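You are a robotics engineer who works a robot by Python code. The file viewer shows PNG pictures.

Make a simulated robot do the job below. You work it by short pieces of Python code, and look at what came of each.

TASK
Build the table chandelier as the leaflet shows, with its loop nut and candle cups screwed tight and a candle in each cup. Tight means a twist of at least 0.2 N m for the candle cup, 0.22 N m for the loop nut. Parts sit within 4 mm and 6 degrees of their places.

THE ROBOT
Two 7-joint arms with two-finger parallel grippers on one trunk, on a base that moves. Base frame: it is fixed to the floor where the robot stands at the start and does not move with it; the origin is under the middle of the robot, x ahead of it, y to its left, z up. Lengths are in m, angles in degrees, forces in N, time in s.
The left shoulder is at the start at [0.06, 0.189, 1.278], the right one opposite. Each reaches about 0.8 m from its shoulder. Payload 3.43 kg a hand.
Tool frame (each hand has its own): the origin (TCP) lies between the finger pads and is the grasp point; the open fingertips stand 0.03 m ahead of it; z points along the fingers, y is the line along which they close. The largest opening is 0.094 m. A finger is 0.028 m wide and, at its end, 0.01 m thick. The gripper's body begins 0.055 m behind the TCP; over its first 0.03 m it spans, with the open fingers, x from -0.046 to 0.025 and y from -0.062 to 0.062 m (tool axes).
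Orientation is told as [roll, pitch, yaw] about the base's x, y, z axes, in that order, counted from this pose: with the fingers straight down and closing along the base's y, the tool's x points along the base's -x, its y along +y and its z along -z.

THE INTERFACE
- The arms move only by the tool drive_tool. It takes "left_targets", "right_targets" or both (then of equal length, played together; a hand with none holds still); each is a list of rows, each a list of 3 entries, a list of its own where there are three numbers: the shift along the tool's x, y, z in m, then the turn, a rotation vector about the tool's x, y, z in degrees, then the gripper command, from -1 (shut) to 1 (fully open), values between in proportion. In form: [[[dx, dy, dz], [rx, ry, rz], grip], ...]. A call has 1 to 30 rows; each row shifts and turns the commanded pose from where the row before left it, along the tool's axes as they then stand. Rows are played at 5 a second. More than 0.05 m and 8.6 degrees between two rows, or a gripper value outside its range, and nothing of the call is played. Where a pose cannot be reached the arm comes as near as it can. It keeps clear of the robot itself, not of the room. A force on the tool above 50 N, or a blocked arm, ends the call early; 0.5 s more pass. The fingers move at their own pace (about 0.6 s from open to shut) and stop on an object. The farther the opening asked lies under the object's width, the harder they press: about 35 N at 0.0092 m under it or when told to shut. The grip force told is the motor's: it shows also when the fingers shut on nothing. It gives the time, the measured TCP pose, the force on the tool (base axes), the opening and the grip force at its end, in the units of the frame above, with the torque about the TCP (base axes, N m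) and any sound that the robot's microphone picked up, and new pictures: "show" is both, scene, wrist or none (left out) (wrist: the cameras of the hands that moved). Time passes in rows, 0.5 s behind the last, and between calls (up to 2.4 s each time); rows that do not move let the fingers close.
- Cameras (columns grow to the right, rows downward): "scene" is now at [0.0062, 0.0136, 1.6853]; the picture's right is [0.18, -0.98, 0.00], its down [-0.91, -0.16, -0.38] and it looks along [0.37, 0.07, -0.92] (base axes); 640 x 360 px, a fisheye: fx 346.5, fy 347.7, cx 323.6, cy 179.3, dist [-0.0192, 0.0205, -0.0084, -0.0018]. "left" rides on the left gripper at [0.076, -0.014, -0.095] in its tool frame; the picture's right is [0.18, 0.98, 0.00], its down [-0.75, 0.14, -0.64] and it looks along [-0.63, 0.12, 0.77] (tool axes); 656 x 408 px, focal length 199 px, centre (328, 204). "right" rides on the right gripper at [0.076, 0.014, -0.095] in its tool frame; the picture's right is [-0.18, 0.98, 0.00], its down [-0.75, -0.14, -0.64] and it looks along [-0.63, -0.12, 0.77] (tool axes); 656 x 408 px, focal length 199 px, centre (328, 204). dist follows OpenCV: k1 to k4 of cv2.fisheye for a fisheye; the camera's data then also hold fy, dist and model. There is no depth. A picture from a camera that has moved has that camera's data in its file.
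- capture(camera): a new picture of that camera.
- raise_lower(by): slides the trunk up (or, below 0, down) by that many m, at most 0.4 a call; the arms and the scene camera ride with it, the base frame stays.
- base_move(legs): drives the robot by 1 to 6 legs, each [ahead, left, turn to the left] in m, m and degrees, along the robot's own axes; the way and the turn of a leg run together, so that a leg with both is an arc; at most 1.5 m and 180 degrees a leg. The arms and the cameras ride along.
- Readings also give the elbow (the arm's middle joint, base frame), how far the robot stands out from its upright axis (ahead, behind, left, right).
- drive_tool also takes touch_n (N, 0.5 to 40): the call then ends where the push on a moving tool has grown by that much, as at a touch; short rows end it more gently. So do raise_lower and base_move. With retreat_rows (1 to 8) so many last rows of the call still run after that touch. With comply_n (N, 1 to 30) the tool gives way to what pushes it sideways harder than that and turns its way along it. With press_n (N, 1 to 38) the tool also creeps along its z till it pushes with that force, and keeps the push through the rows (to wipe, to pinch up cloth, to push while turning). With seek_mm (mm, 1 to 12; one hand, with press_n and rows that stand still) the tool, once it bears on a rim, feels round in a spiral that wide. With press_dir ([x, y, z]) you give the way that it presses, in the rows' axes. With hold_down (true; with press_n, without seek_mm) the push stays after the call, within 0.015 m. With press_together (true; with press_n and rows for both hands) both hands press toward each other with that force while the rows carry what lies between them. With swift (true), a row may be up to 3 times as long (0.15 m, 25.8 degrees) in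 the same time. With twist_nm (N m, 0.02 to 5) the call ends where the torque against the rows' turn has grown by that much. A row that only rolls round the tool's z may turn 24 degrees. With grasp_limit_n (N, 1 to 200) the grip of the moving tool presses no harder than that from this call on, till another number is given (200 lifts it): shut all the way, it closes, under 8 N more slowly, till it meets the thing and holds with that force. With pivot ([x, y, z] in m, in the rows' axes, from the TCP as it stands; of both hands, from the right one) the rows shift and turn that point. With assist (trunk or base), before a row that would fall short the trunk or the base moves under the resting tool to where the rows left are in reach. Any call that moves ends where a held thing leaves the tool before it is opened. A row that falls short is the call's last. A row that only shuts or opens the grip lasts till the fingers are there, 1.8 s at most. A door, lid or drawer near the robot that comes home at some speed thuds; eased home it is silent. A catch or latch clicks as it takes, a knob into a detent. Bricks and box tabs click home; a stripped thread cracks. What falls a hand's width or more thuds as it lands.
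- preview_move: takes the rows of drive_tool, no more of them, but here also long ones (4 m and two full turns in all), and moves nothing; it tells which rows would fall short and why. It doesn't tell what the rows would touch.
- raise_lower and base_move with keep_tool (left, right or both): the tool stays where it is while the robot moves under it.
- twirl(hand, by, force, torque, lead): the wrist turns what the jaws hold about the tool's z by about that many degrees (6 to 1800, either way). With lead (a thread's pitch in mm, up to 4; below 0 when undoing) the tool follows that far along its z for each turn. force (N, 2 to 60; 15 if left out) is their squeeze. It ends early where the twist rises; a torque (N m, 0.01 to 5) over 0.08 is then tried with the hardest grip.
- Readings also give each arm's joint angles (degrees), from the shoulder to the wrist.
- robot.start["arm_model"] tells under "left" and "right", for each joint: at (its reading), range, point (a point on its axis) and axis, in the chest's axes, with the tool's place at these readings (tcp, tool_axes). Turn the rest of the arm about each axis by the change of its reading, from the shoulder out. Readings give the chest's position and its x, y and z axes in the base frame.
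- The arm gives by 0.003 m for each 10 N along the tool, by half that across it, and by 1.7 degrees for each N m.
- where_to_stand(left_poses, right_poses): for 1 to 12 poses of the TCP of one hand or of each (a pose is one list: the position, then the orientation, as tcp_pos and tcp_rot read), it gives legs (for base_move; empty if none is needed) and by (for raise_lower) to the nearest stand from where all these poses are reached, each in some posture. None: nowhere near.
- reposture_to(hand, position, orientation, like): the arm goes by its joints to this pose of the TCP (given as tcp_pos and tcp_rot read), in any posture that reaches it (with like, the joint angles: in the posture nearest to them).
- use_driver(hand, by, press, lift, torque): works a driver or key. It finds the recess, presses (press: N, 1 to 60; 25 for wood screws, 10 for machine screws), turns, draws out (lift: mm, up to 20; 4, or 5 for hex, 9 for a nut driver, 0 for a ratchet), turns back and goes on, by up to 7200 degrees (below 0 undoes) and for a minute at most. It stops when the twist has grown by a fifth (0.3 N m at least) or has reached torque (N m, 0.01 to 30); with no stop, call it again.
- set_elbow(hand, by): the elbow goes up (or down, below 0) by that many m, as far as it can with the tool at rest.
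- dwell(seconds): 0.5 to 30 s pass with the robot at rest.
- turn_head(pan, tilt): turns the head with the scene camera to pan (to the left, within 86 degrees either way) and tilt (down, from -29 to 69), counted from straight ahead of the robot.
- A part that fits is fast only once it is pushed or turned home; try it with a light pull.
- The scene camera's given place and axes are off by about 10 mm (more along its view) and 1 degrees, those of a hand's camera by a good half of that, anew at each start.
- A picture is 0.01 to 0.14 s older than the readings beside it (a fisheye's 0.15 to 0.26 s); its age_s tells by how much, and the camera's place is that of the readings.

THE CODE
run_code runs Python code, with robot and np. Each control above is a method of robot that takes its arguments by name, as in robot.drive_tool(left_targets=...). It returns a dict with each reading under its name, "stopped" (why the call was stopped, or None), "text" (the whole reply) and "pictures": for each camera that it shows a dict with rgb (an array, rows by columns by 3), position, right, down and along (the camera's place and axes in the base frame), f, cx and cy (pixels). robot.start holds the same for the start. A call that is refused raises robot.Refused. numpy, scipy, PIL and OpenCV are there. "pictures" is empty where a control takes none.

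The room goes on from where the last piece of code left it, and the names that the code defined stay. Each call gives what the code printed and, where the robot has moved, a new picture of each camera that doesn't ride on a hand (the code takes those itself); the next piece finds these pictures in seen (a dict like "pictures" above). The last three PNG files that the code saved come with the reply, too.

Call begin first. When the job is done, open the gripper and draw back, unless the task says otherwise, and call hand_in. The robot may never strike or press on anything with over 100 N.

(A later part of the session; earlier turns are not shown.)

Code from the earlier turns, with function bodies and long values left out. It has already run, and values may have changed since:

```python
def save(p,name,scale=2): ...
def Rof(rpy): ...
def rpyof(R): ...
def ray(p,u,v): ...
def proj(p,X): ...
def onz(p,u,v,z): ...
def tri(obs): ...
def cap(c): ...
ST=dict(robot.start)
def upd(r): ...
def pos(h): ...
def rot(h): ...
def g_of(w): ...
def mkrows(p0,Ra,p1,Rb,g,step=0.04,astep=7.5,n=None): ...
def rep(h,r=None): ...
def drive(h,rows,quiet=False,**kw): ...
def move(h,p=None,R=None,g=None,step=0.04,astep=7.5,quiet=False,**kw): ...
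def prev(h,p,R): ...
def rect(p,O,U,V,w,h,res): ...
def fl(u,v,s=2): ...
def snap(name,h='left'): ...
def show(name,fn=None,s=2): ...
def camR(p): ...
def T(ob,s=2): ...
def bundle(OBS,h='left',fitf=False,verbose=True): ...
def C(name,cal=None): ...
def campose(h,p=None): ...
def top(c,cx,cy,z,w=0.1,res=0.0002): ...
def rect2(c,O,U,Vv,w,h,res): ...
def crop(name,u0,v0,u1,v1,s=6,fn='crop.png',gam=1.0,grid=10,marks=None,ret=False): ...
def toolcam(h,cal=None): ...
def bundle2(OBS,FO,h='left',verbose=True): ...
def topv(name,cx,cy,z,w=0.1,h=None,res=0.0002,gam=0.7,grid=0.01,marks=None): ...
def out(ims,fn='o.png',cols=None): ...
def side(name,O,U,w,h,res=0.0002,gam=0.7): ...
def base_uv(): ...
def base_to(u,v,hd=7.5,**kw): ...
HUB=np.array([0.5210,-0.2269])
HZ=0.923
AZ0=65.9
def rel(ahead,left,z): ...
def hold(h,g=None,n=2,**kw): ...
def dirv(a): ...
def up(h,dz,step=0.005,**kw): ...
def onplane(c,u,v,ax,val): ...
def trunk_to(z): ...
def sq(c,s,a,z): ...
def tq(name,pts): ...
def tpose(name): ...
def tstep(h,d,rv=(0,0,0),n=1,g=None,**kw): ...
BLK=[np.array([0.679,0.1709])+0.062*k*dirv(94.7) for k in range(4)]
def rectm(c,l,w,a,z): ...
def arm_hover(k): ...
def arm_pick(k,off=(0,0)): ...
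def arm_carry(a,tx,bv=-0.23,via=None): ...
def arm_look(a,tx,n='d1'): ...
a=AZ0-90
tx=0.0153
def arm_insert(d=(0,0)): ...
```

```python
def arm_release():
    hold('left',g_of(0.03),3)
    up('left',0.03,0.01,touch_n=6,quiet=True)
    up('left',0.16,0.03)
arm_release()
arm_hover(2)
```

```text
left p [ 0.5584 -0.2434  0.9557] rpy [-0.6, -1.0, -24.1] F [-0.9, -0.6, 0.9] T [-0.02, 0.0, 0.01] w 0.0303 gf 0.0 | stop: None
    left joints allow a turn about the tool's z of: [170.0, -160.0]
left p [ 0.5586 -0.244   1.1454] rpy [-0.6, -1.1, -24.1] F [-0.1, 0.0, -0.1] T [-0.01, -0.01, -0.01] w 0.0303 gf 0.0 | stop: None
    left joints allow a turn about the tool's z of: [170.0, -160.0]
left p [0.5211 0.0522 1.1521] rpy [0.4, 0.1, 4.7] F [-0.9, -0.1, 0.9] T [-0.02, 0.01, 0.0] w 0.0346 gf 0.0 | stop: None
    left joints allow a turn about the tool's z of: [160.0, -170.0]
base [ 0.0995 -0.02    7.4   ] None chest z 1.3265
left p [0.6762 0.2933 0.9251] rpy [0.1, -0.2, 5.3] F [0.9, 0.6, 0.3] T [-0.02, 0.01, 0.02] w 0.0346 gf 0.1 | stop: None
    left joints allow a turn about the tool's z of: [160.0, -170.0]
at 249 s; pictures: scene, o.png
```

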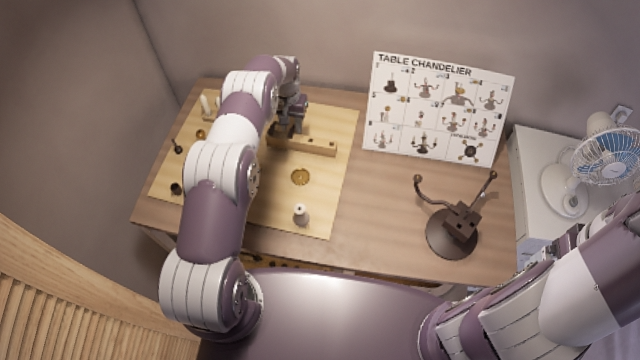

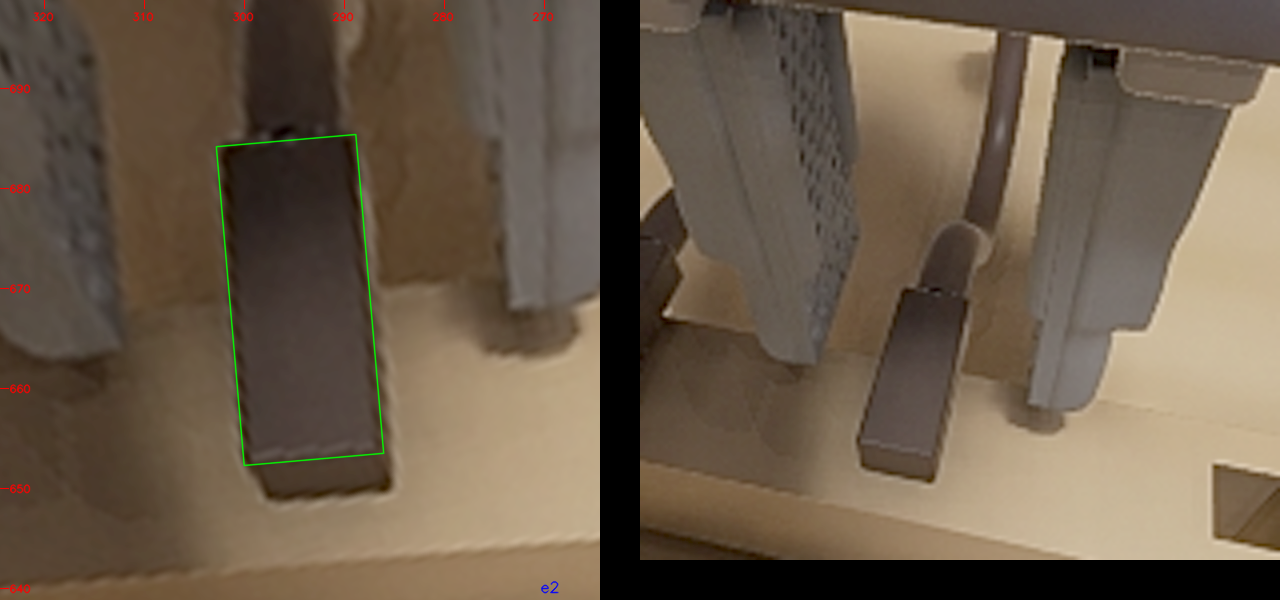

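```python
arm_pick(2,np.array([0.0003,-0.0004]))
```

```text
left p [0.676  0.2956 0.9067] rpy [0.1, -0.2, 4.9] F [-0.3, 0.3, 1.1] T [-0.02, 0.05, -0.05] w 0.0346 gf 0.0 | stop: None
    left joints allow a turn about the tool's z of: [160.0, -180.0]
left p [0.6759 0.296  0.9068] rpy [-0.3, -0.1, 4.9] F [0.5, -1.1, 0.4] T [-0.01, 0.06, 0.01] w 0.0134 gf 34.9 | stop: None
    left joints allow a turn about the tool's z of: [160.0, -180.0]
left p [0.6776 0.2973 0.944 ] rpy [-0.3, -0.2, 4.9] F [0.2, -0.1, -0.4] T [0.03, 0.02, -0.01] w 0.0 gf 24.5 | stop: stopped in row 10 (left hand): the held thing left the tool; the commanded pose is now the measured one
    left joints allow a turn about the tool's z of: [160.0, -180.0] / stopped in row 10 (left hand): the held thing left the tool; the commanded pose is now the measured one
at 255 s; pictures: scene
```

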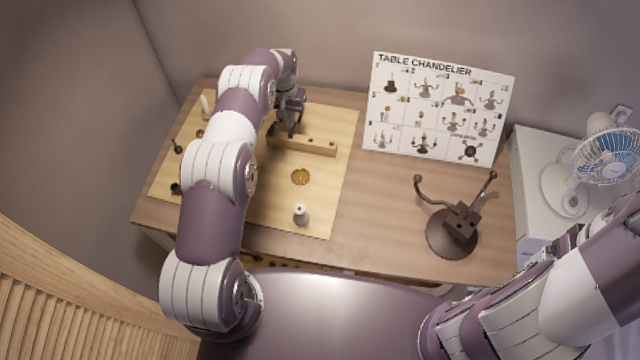

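```python
snap('x0')
up('left',0.03,0.015)
hold('left',1,3); snap('x1'); show('x1')
out([crop(n,250,160,410,320,5,gam=0.6,ret=True) for n in ('gr2','x0')])
```

```text
left p [0.6758 0.2968 0.9745] rpy [-0.3, -0.2, 4.9] F [0.2, 0.6, -0.3] T [0.0, 0.02, 0.0] w 0.0 gf 24.1 | stop: None
    left joints allow a turn about the tool's z of: [160.0, -180.0]
left p [0.6768 0.2972 0.9751] rpy [-0.3, 0.0, 4.9] F [0.3, 1.0, 0.3] T [-0.02, -0.02, 0.01] w 0.0936 gf 0.1 | stop: None
    left joints allow a turn about the tool's z of: [160.0, -180.0]
at 258 s; pictures: scene, x1.png, o.png
```

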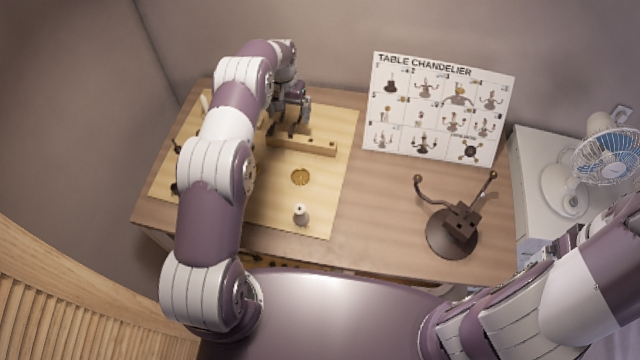

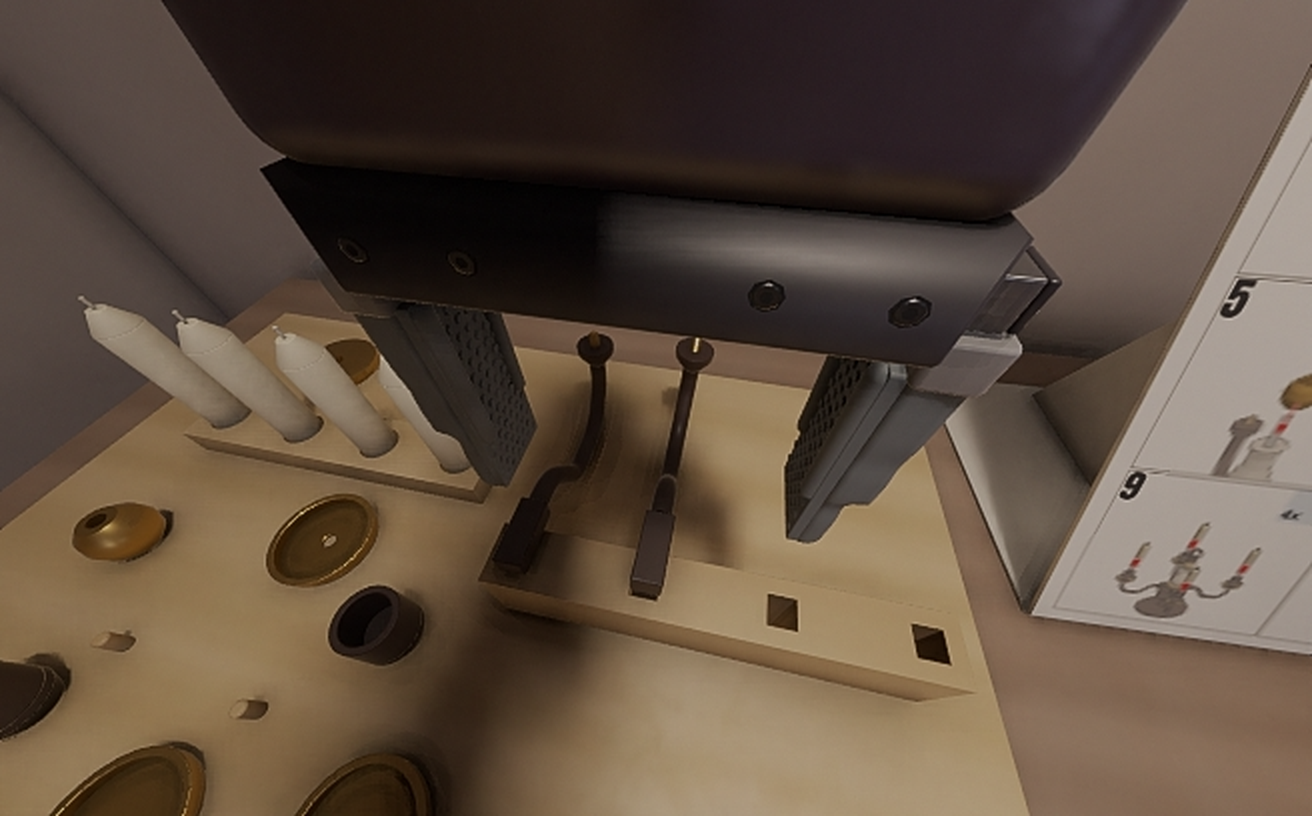

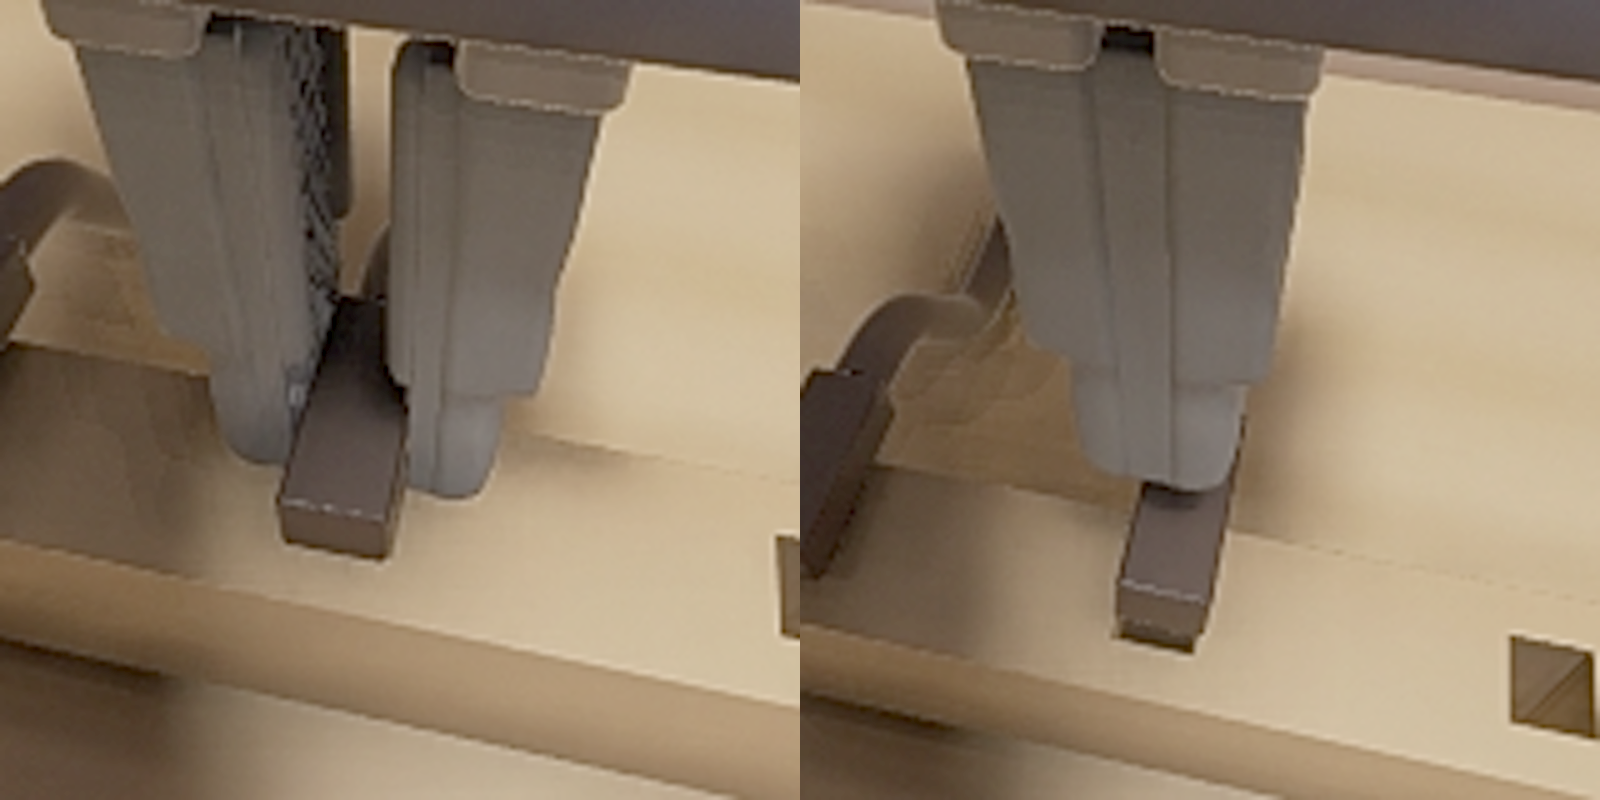

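```python
move('left',[0.66,0.29,1.0],[0,0,5])
move('left',[0.67,0.27,1.0],[0,0,85]); snap('x2'); show('x2')
U=np.r_[dirv(5),0]
out([side('x2',np.r_[BLK[2]-0.036*dirv(5),0.94],U,0.2,0.11),side('b2',np.r_[BLK[2]-0.036*dirv(5),0.94],U,0.2,0.11)],'o2.png',1)
out([topv(n,BLK[2][0],BLK[2][1],z,0.06,res=0.00015,marks=[rectm(BLK[2],0.032,0.014,5,0.885)]) for z in (0.885,0.895) for n in ('x0','x1','x2')],'o.png',3)
```

```text
left p [0.6583 0.2894 0.998 ] rpy [-0.3, -0.3, 4.9] F [-1.1, 0.5, 0.1] T [0.01, -0.02, 0.0] w 0.0936 gf 0.1 | stop: None
    left joints allow a turn about the tool's z of: [160.0, -170.0]
left p [0.672  0.2691 1.0017] rpy [0.0, -0.5, 85.4] F [0.2, 0.0, 0.4] T [0.0, -0.01, 0.01] w 0.0936 gf 0.1 | stop: None
    left joints allow a turn about the tool's z of: [250.0, -90.0]
at 262 s; pictures: scene, x2.png, o2.png, o.png
```

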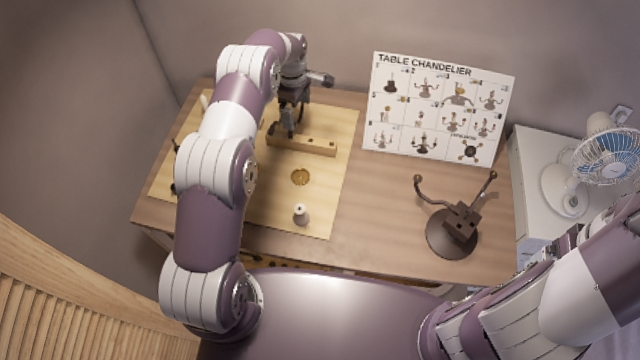

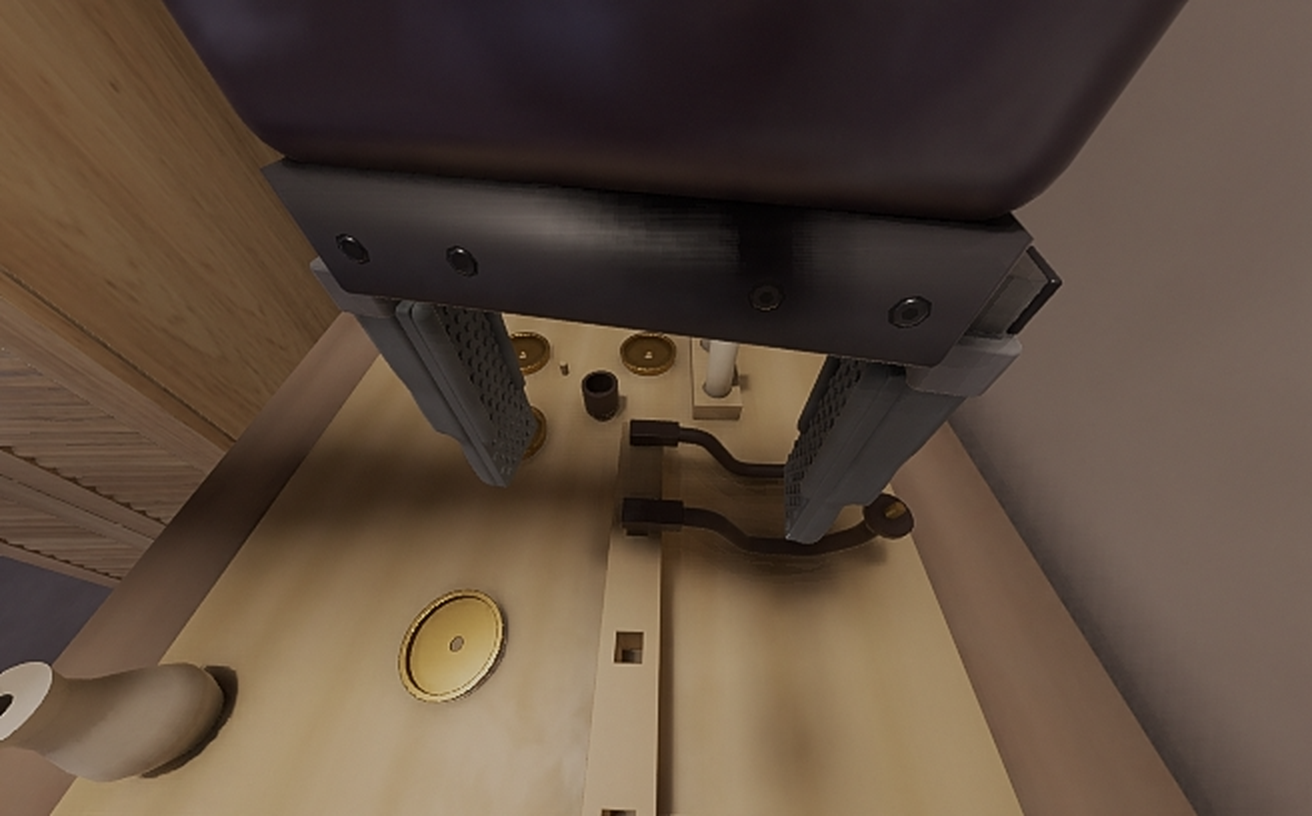

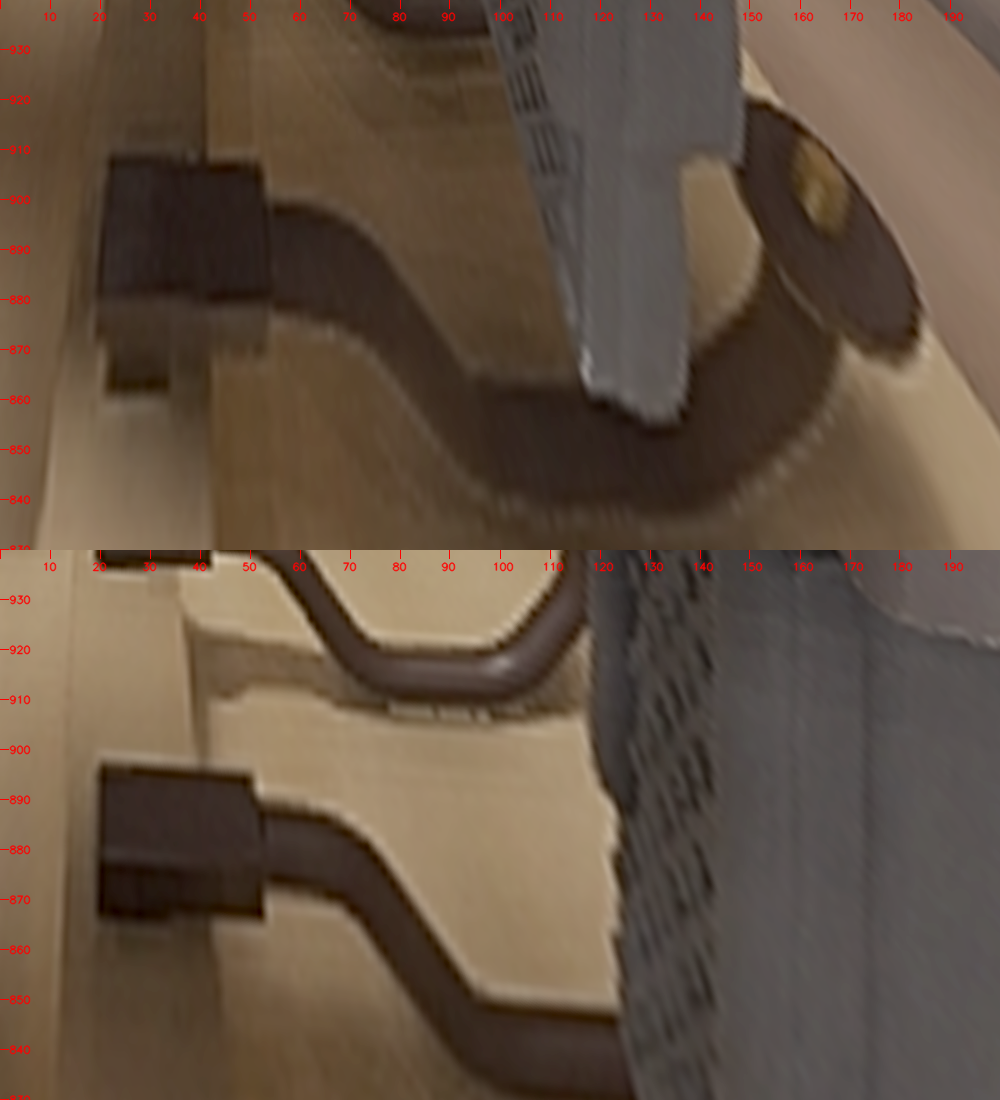

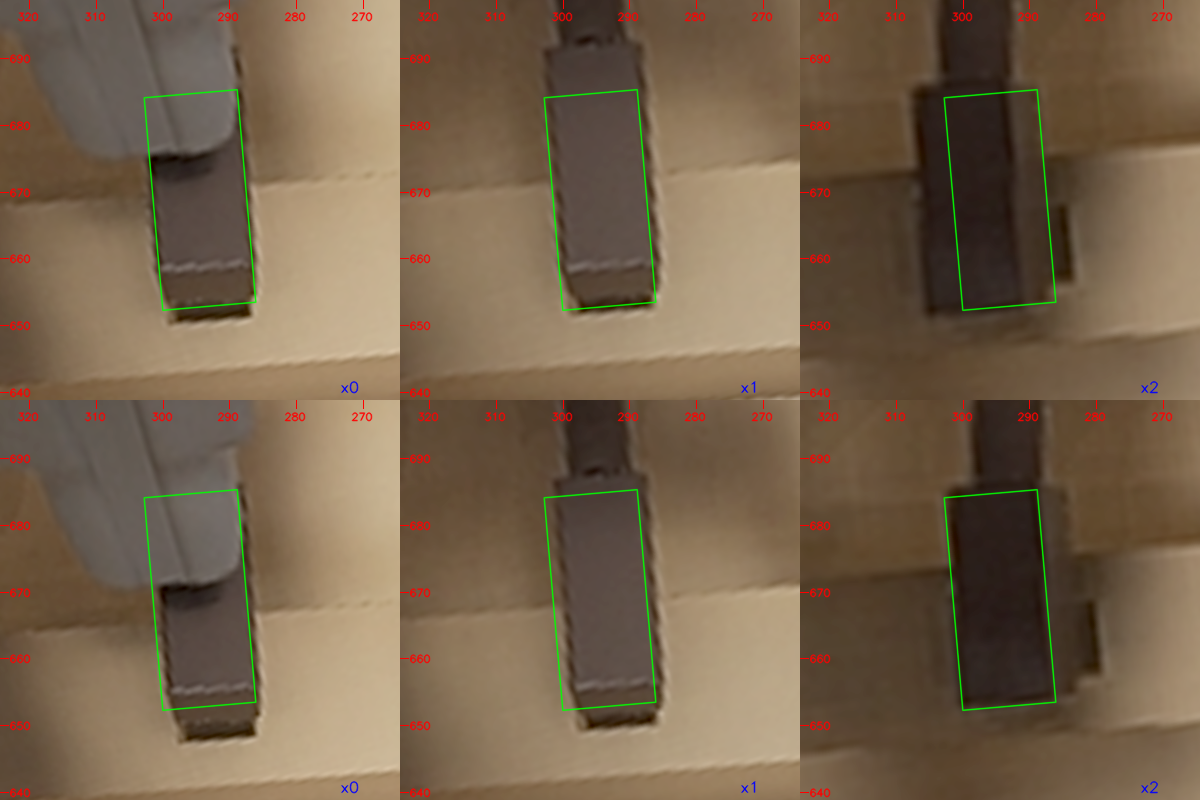

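```python
move('left',[0.662,0.293,0.99],[0,0,5],g=-1)
move('left',np.r_[BLK[2]-0.008*dirv(5),0.94],[0,0,5],step=0.02)
r=move('left',np.r_[BLK[2]-0.008*dirv(5),0.912],[0,0,5],step=0.003,touch_n=7)
snap('x3')
up('left',0.015,0.01); hold('left',g_of(0.034),3); 
move('left',np.r_[BLK[2]+0.0073*dirv(5),0.927],[0,0,5],step=0.015); snap('e2')
k=2;out([topv('e%d'%k,BLK[k][0],BLK[k][1],0.885,0.06,res=0.0001,marks=[rectm(BLK[k],0.032,0.014,5,0.885)]),crop('e%d'%k,250,160,410,300,4,gam=0.6,ret=True)])
```

```text
left p [0.6597 0.2941 0.9902] rpy [-0.1, 0.2, 4.7] F [-0.1, -0.1, 0.0] T [-0.01, 0.0, -0.01] w 0.0002 gf 25.9 | stop: None
    left joints allow a turn about the tool's z of: [160.0, -180.0]
left p [0.6616 0.2934 0.9377] rpy [-0.1, 0.2, 4.8] F [-0.7, -0.3, -0.1] T [-0.02, 0.02, -0.01] w 0.0002 gf 26.2 | stop: None
    left joints allow a turn about the tool's z of: [160.0, -180.0]
left p [0.662  0.2929 0.9188] rpy [0.1, -0.2, 5.4] F [-0.7, 1.1, 2.5] T [0.06, 0.01, -0.01] w 0.0002 gf 25.6 | stop: stopped in row 9 (left hand): the force on the tool changed by as much as was asked; the commanded pose now lies on the row's line, as far along as the tool got
    left joints allow a turn about the tool's z of: [160.0, -170.0] / stopped in row 9 (left hand): the force on the tool changed by as much as was asked; the commanded pose now lies on the row's line, as far along as the tool got
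left p [0.6608 0.2948 0.9344] rpy [0.0, -0.3, 5.4] F [0.2, -0.2, 0.0] T [-0.01, 0.01, -0.02] w 0.0002 gf 25.8 | stop: None
    left joints allow a turn about the tool's z of: [160.0, -170.0]
left p [0.6607 0.2949 0.9346] rpy [0.0, -0.2, 5.4] F [0.0, -0.4, -0.1] T [0.02, 0.03, 0.0] w 0.0341 gf 0.1 | stop: None
    left joints allow a turn about the tool's z of: [160.0, -170.0]
left p [0.6762 0.2944 0.9264] rpy [0.1, 0.0, 4.9] F [-0.2, -0.5, 0.3] T [0.0, -0.04, 0.01] w 0.0341 gf 0.0 | stop: None
    left joints allow a turn about the tool's z of: [160.0, -180.0]
at 272 s; pictures: scene, o.png
```

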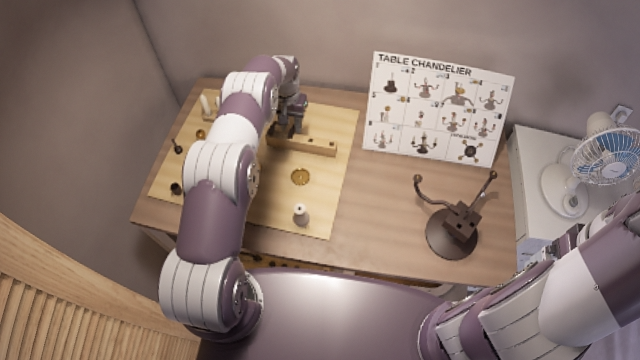

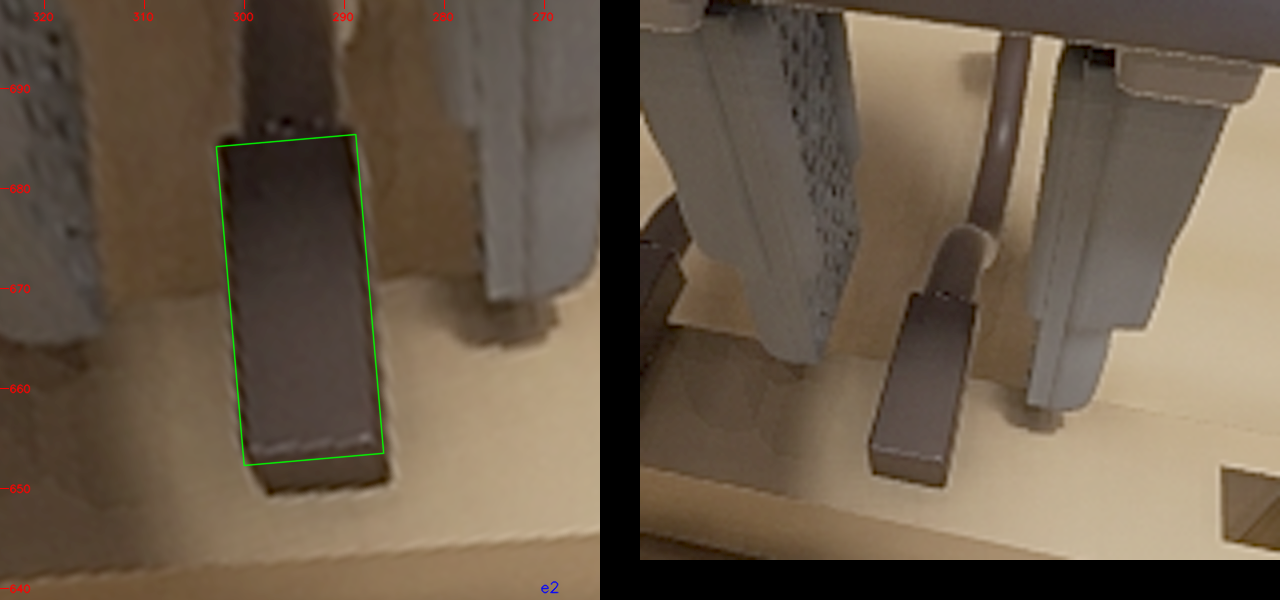

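```python
def arm_pick(k,off=(0,0)):
    g=BLK[k]+0.0073*dirv(5)+off
    move('left',np.r_[g,0.912],[0,0,5],step=0.008,quiet=True)
    r=tstep('left',[0,0,0.012],n=8,touch_n=3)
    up('left',0.001)
    hold('left',-1,4); snap('gr%d'%k)
    for i in range(4):
        r=up('left',0.010,0.003,touch_n=8)
        if r['stopped']: return
    up('left',0.04,0.02); snap('held%d'%k)
    n='held%d'%k
    out([crop(n,280,190,380,310,7,gam=0.6,ret=True,marks=[tq(n,sq(np.array([0.016,0]),0.012,0,0.0605)),tq(n,rectm(np.array([0.007,0]),0.032,0.014,0,0.0215))]),crop('gr%d'%k,280,190,380,310,7,gam=0.6,ret=True)])
arm_pick(2,np.array([0.0003,-0.0002]))
```

```text
left p [0.6771 0.2937 0.9057] rpy [0.0, 0.4, 4.9] F [0.5, -0.4, 0.9] T [-0.02, 0.01, 0.03] w 0.0341 gf 0.0 | stop: stopped in row 6 (left hand): the force on the tool changed by as much as was asked; the commanded pose now lies on the row's line, as far along as the tool got
    left joints allow a turn about the tool's z of: [160.0, -180.0] / stopped in row 6 (left hand): the force on the tool changed by as much as was asked; the commanded pose now lies on the row's line, as far along as the tool got
left p [0.6771 0.2937 0.9057] rpy [0.0, 0.4, 4.9] F [0.0, 1.0, -0.1] T [0.01, 0.02, 0.01] w 0.0341 gf 0.1 | stop: None
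    left joints allow a turn about the tool's z of: [160.0, -180.0]
left p [0.6788 0.2946 0.9061] rpy [0.2, 0.0, 4.9] F [2.5, 1.7, 0.1] T [0.05, 0.03, 0.01] w 0.0133 gf 35.1 | stop: None
    left joints allow a turn about the tool's z of: [160.0, -180.0]
left p [0.6789 0.2961 0.9162] rpy [0.1, 0.1, 4.9] F [2.0, 2.2, -3.0] T [0.08, -0.01, -0.03] w 0.0133 gf 34.8 | stop: None
    left joints allow a turn about the tool's z of: [160.0, -180.0]
left p [0.6779 0.2945 0.926 ] rpy [0.2, 0.3, 5.0] F [1.2, 0.5, -1.7] T [0.01, 0.04, 0.0] w 0.0133 gf 35.4 | stop: None
    left joints allow a turn about the tool's z of: [160.0, -180.0]
left p [0.6772 0.2952 0.9359] rpy [0.2, 0.3, 5.0] F [-0.9, -0.3, -1.9] T [0.02, 0.08, 0.01] w 0.0133 gf 35.1 | stop: None
    left joints allow a turn about the tool's z of: [160.0, -180.0]
left p [0.6772 0.2949 0.9474] rpy [0.2, 0.3, 5.0] F [-0.1, -0.8, -2.5] T [0.0, 0.11, 0.05] w 0.0133 gf 35.0 | stop: None
    left joints allow a turn about the tool's z of: [160.0, -180.0]
left p [0.6784 0.2947 0.9839] rpy [0.2, 0.4, 5.0] F [-0.9, 0.0, -4.2] T [0.03, 0.02, 0.02] w 0.0133 gf 35.1 | stop: None
    left joints allow a turn about the tool's z of: [160.0, -170.0]
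at 283 s; pictures: scene, o.png
```

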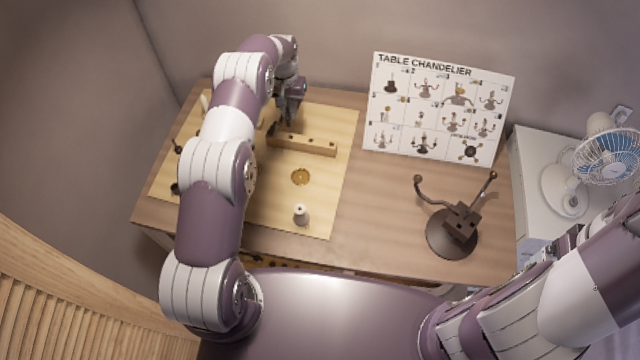

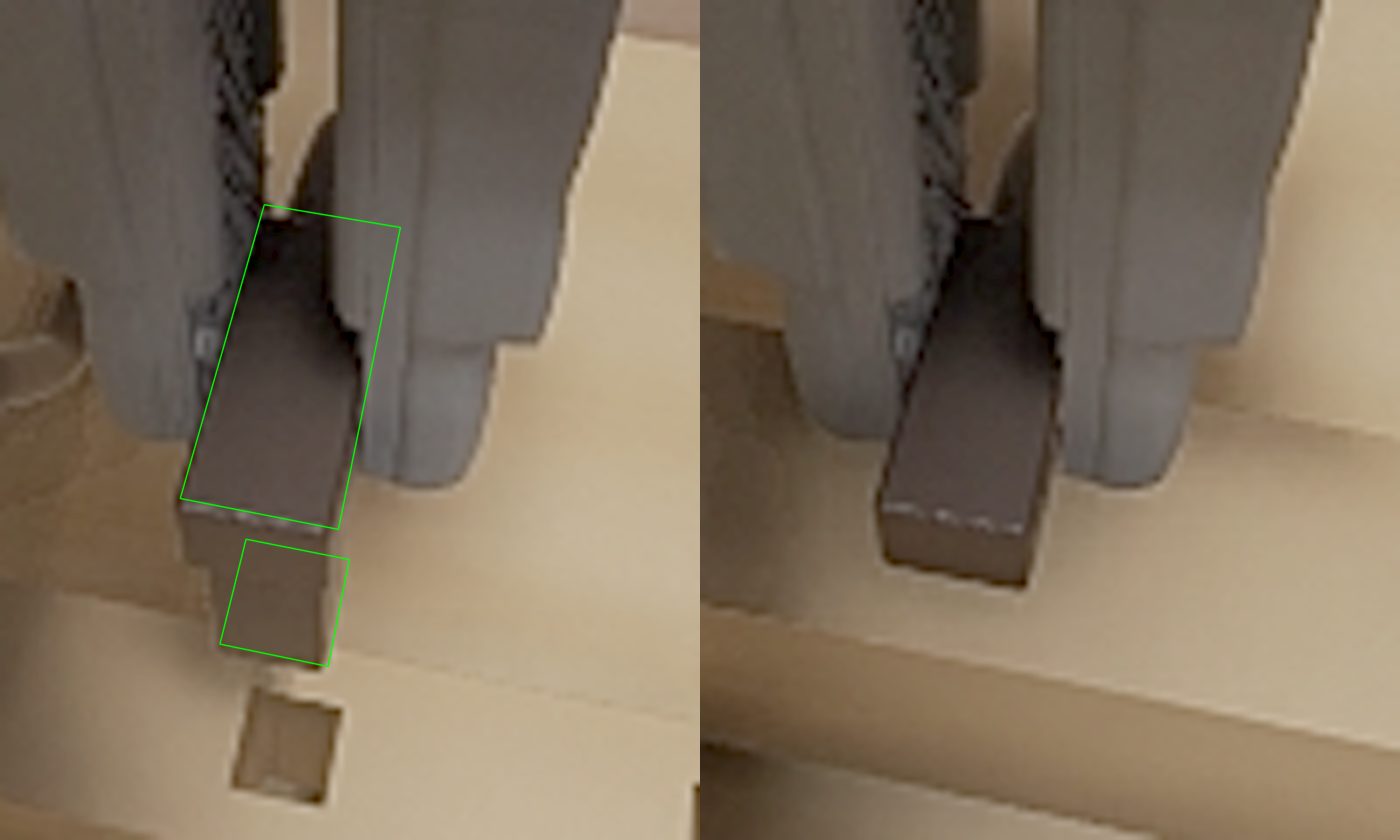

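```python
a=AZ0-180; tx=0.0163
arm_carry(a,tx)
```

```text
base [ 0.0955 -0.2335  7.1   ] None chest z 1.3277
left p [ 0.4915 -0.2907  1.1596] rpy [0.2, 0.2, -114.1] F [0.5, 0.2, -1.8] T [0.07, -0.03, -0.03] w 0.0133 gf 35.1 | stop: None
    left joints allow a turn about the tool's z of: [90.0, -240.0]
left p [ 0.5043 -0.2654  0.9938] rpy [0.0, -0.1, -113.8] F [0.5, 0.2, -1.0] T [0.09, 0.0, -0.01] w 0.0133 gf 34.5 | stop: None
    left joints allow a turn about the tool's z of: [90.0, -250.0]
socket in tool [0.0167 0.0009 0.0704] tx 0.0163
at 297 s; pictures: scene, o.png
```

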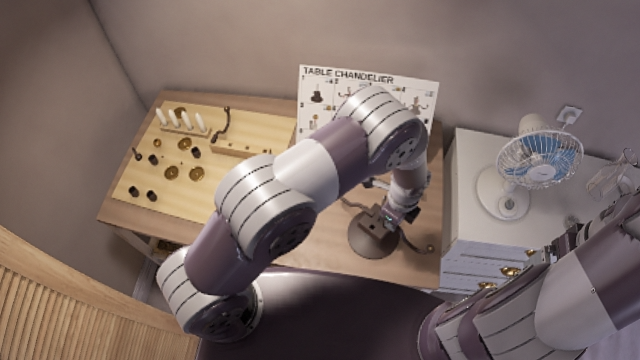

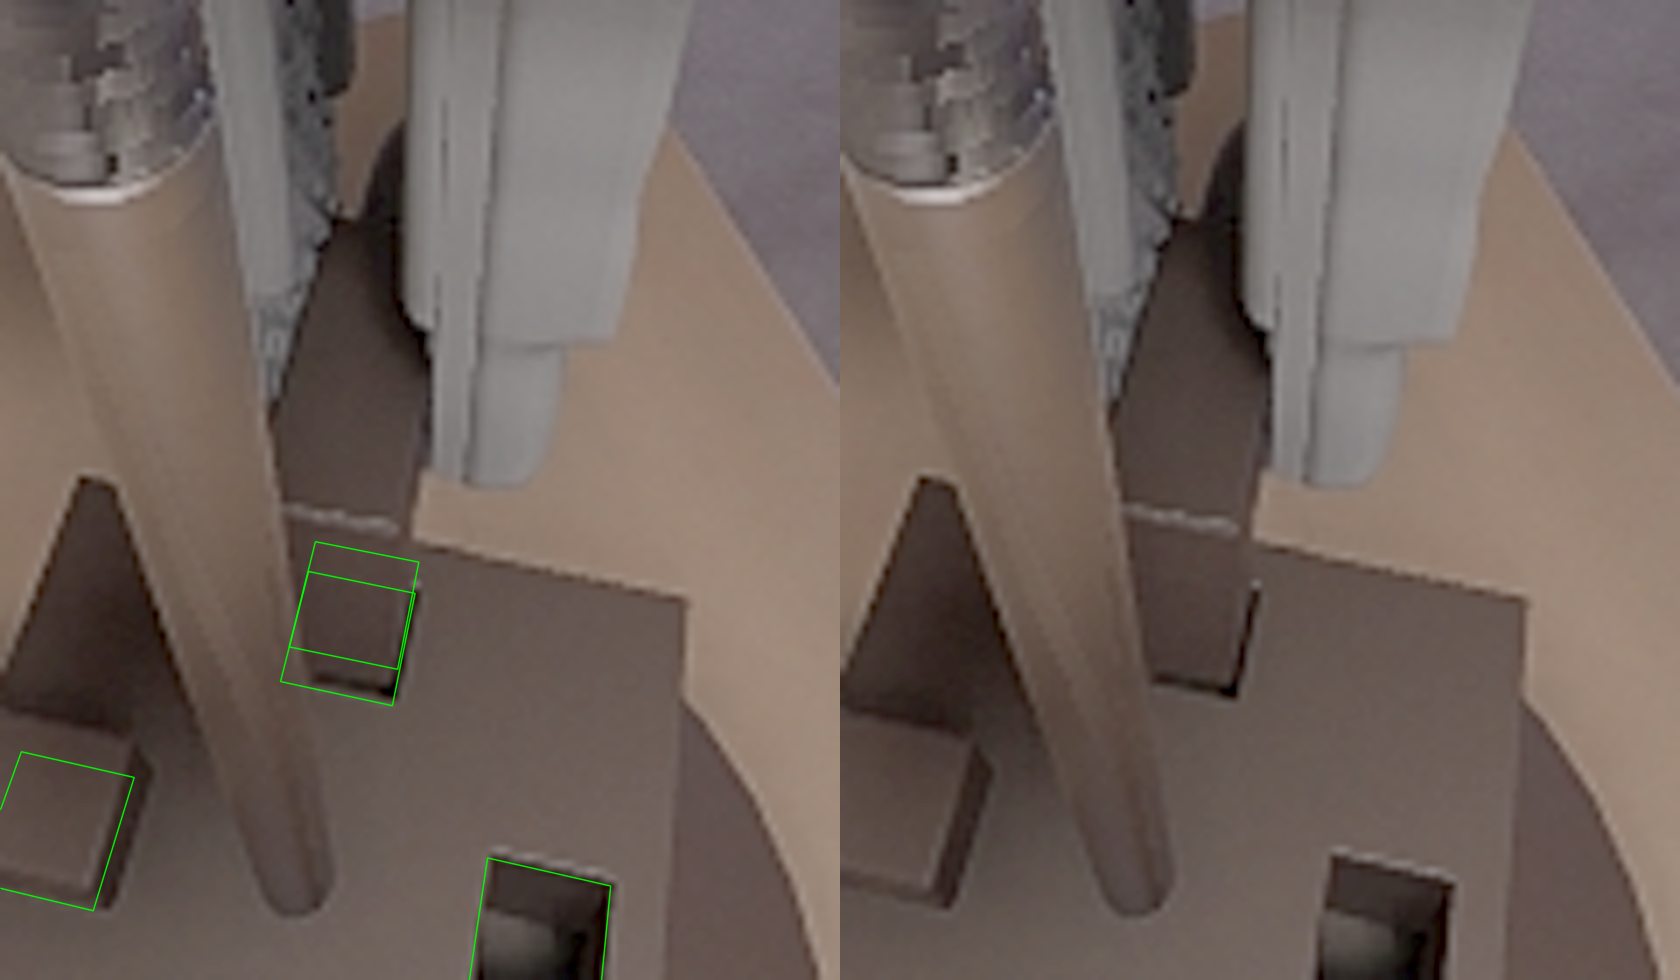

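```python
arm_insert((-0.0003,0.0005))
```

```text
left p [ 0.5055 -0.2651  0.989 ] rpy [-0.1, -0.2, -113.9] F [-0.4, -0.9, -2.5] T [0.08, -0.04, -0.03] w 0.0133 gf 35.2 | stop: None
    left joints allow a turn about the tool's z of: [90.0, -250.0]
left p [ 0.5027 -0.2663  0.9834] rpy [0.0, -0.3, -113.8] F [0.4, 0.7, -0.4] T [0.15, -0.05, 0.0] w 0.0133 gf 35.2 | stop: stopped in row 4 (left hand): the force on the tool changed by as much as was asked; the commanded pose now lies on the row's line, as far along as the tool got
    left joints allow a turn about the tool's z of: [90.0, -250.0] / stopped in row 4 (left hand): the force on the tool changed by as much as was asked; the commanded pose now lies on the row's line, as far along as the tool got
left p [ 0.503  -0.2661  0.9698] rpy [-0.1, -1.3, -114.5] F [-0.4, 1.2, -0.6] T [0.01, 0.06, 0.07] w 0.0133 gf 34.6 | stop: stopped in row 3 (left hand): it sank and bears again, or is held from two sides; the commanded pose is now the measured one
    left joints allow a turn about the tool's z of: [90.0, -250.0] / the left tool went since the first touch: [0.0005, -0.0004, -0.0131] / stopped in row 3 (left hand): it sank and bears again, or is held from two sides; the commanded pose is now the measured one
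at 304 s; pictures: scene, o.png
```

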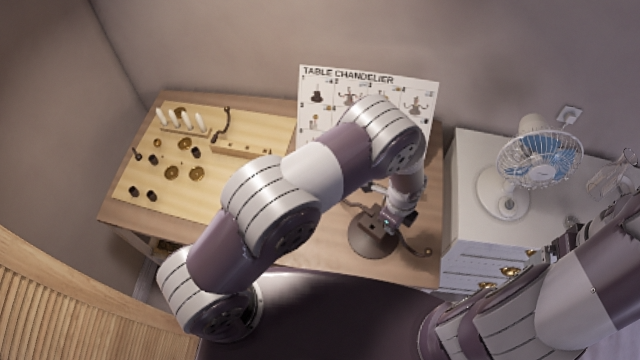

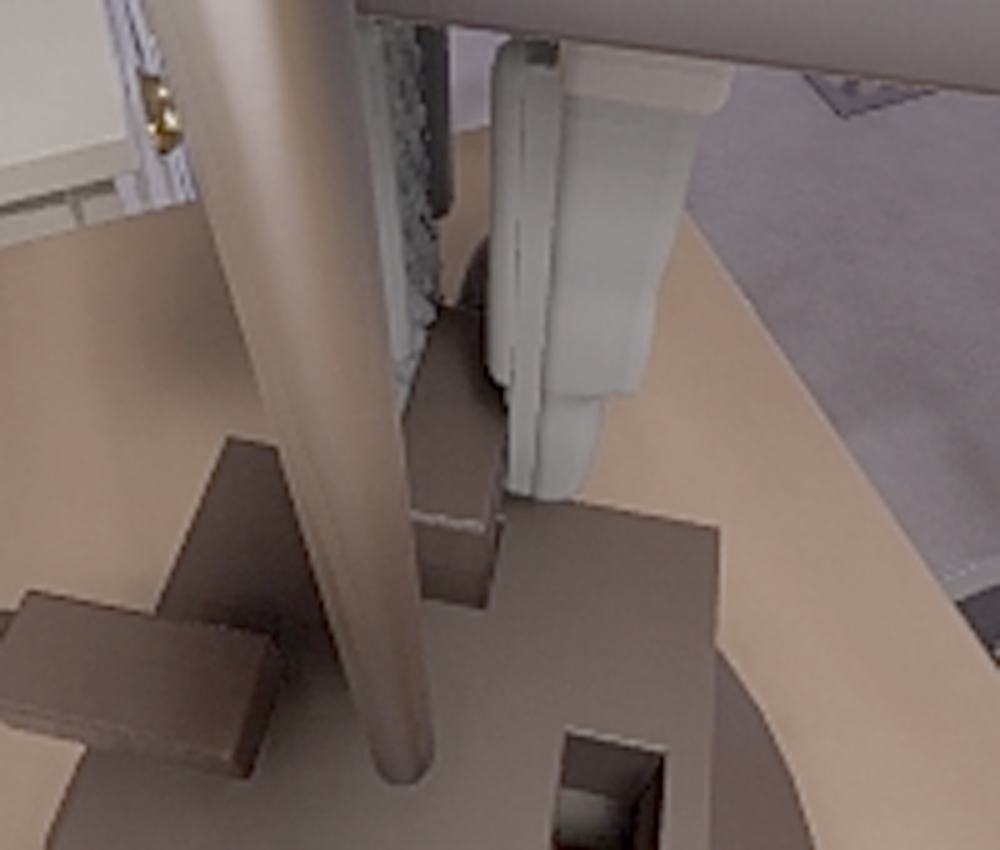

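```python
tstep('left',[0,0,0],rv=(0.2,-0.7,-0.6),n=2,pivot=[0.016,0,0.05]); hold('left',n=4)
r=hold('left',n=12,press_n=10)
```

```text
left p [ 0.5038 -0.2662  0.9693] rpy [-0.4, -2.1, -113.8] F [-2.7, -0.7, -1.6] T [0.03, 0.03, -0.01] w 0.0133 gf 35.0 | stop: None
    left joints allow a turn about the tool's z of: [80.0, -250.0]
left p [ 0.5038 -0.2663  0.9693] rpy [-0.5, -1.9, -113.8] F [-0.8, -0.4, -0.6] T [0.07, 0.06, -0.07] w 0.0133 gf 35.0 | stop: None
    left joints allow a turn about the tool's z of: [80.0, -250.0]
left p [ 0.5043 -0.2655  0.9663] rpy [-0.5, -2.0, -114.0] F [-2.9, 1.9, 6.3] T [0.08, 0.11, -0.14] w 0.0133 gf 35.1 | stop: None
    left joints allow a turn about the tool's z of: [80.0, -250.0]
at 308 s; pictures: scene
```

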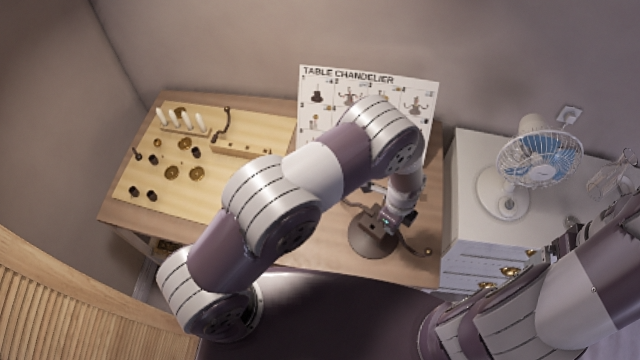

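```python
def ft(h,F0=(0,0,0),T0=(0,0,0)):
    R=rot(h); F=np.array(ST[h+'_contact_force'])-F0; Tq=np.array(ST[h+'_ft_torque'])-T0; print('   tool F',(R.T@F).round(1),'T',(R.T@Tq).round(2))
tstep('left',[0,-0.0006,-0.001],rv=(0,0,0.3),n=2,pivot=[0.016,0,0.05]); hold('left',n=4); ft('left',(0,0,-1.9),(0.08,-0.04,0))
r=hold('left',n=15,press_n=15); ft('left',(0,0,-1.9),(0.08,-0.04,0))
snap('d4'); out([crop('d4',230,160,430,330,5,gam=0.6,ret=True)])
```

```text
left p [ 0.5043 -0.2655  0.9662] rpy [-0.4, -2.0, -114.1] F [-0.2, 2.4, 4.4] T [0.09, 0.04, -0.12] w 0.0133 gf 34.7 | stop: None
    left joints allow a turn about the tool's z of: [80.0, -250.0]
left p [ 0.5043 -0.2655  0.9661] rpy [-0.5, -2.0, -114.1] F [0.0, 2.1, 4.2] T [0.02, -0.01, -0.13] w 0.0133 gf 34.7 | stop: None
    left joints allow a turn about the tool's z of: [80.0, -250.0]
   tool F [ 1.7 -0.9 -6.2] T [ 0.01 -0.07  0.13]
left p [ 0.5041 -0.2662  0.965 ] rpy [-0.3, -1.9, -114.0] F [-1.0, 3.4, 13.3] T [0.11, 0.07, -0.06] w 0.0133 gf 35.5 | stop: None
    left joints allow a turn about the tool's z of: [80.0, -250.0]
   tool F [  2.2  -2.4 -15.3] T [ 0.11 -0.02  0.06]
at 313 s; pictures: scene, o.png
```

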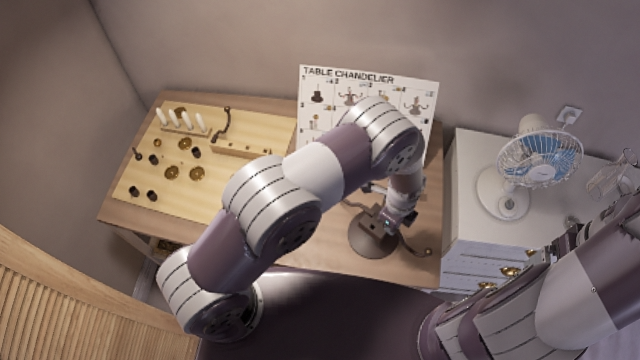

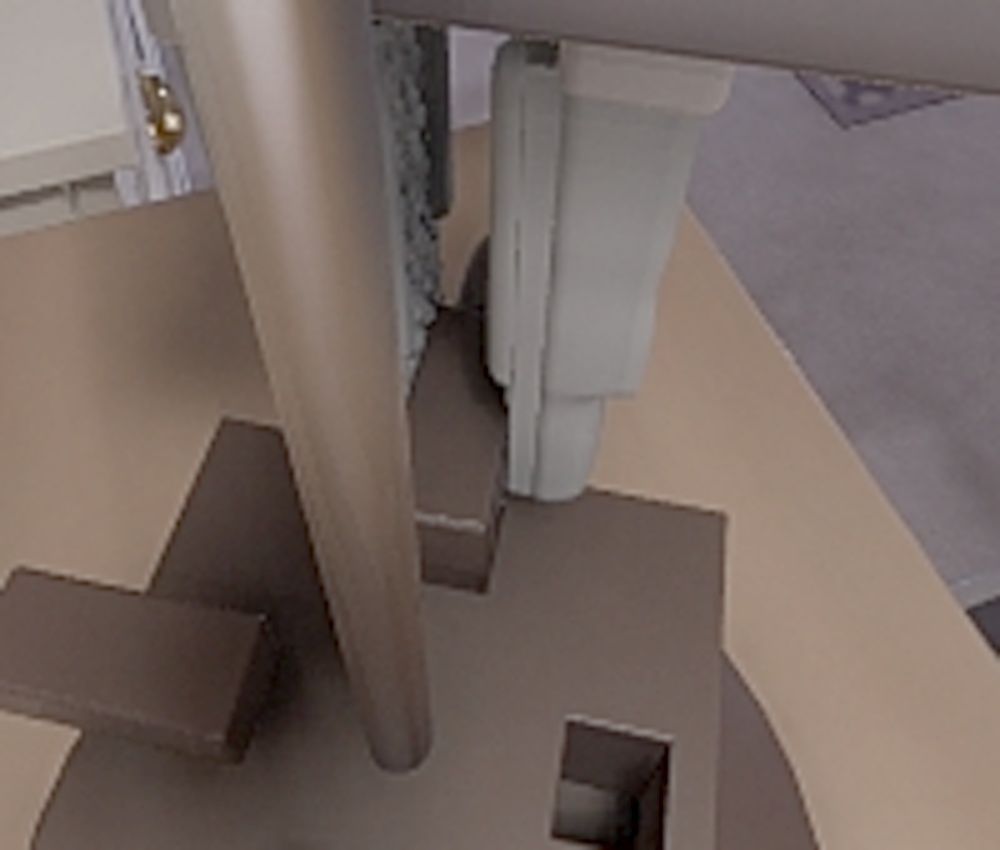

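```python
def couple(h,pt,F0=(0,0,0),T0=(0,0,0)):
    R=rot(h); F=R.T@(np.array(ST[h+'_contact_force'])-F0); Tq=R.T@(np.array(ST[h+'_ft_torque'])-T0)
    M=Tq-np.cross(pt,F); print('   tool F',F.round(1),'couple',M.round(2)); return F,M
tstep('left',[0.0003,-0.0003,-0.002],rv=(0,-1.0,0),n=2,pivot=[0.016,0,0.05]); hold('left',n=4); couple('left',[0.016,0,0.05],(0,0,-1.9),(0.08,-0.04,0))
r=hold('left',n=15,press_n=12); couple('left',[0.016,0,0.05],(0,0,-1.9),(0.08,-0.04,0))
snap('d4'); out([crop('d4',230,160,430,330,5,gam=0.6,ret=True)])
```

```text
left p [ 0.5036 -0.2657  0.9612] rpy [-0.5, -2.7, -114.3] F [1.1, 2.1, -0.4] T [0.1, -0.03, -0.01] w 0.0133 gf 34.9 | stop: None
    left joints allow a turn about the tool's z of: [80.0, -260.0]
left p [ 0.5036 -0.2656  0.9612] rpy [-0.4, -2.8, -114.3] F [0.2, 2.6, -1.5] T [0.1, -0.02, -0.01] w 0.0133 gf 34.7 | stop: None
    left joints allow a turn about the tool's z of: [80.0, -260.0]
   tool F [ 2.4 -0.9 -0.5] couple [-0.02 -0.12  0.02]
left p [ 0.5054 -0.265   0.9566] rpy [-0.2, -3.0, -114.1] F [0.7, 2.8, 9.7] T [-0.03, 0.05, -0.01] w 0.0133 gf 35.1 | stop: None
    left joints allow a turn about the tool's z of: [80.0, -260.0]
   tool F [  2.2  -0.5 -11.7] couple [ 0.01 -0.44  0.02]
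at 319 s; pictures: scene, o.png
```

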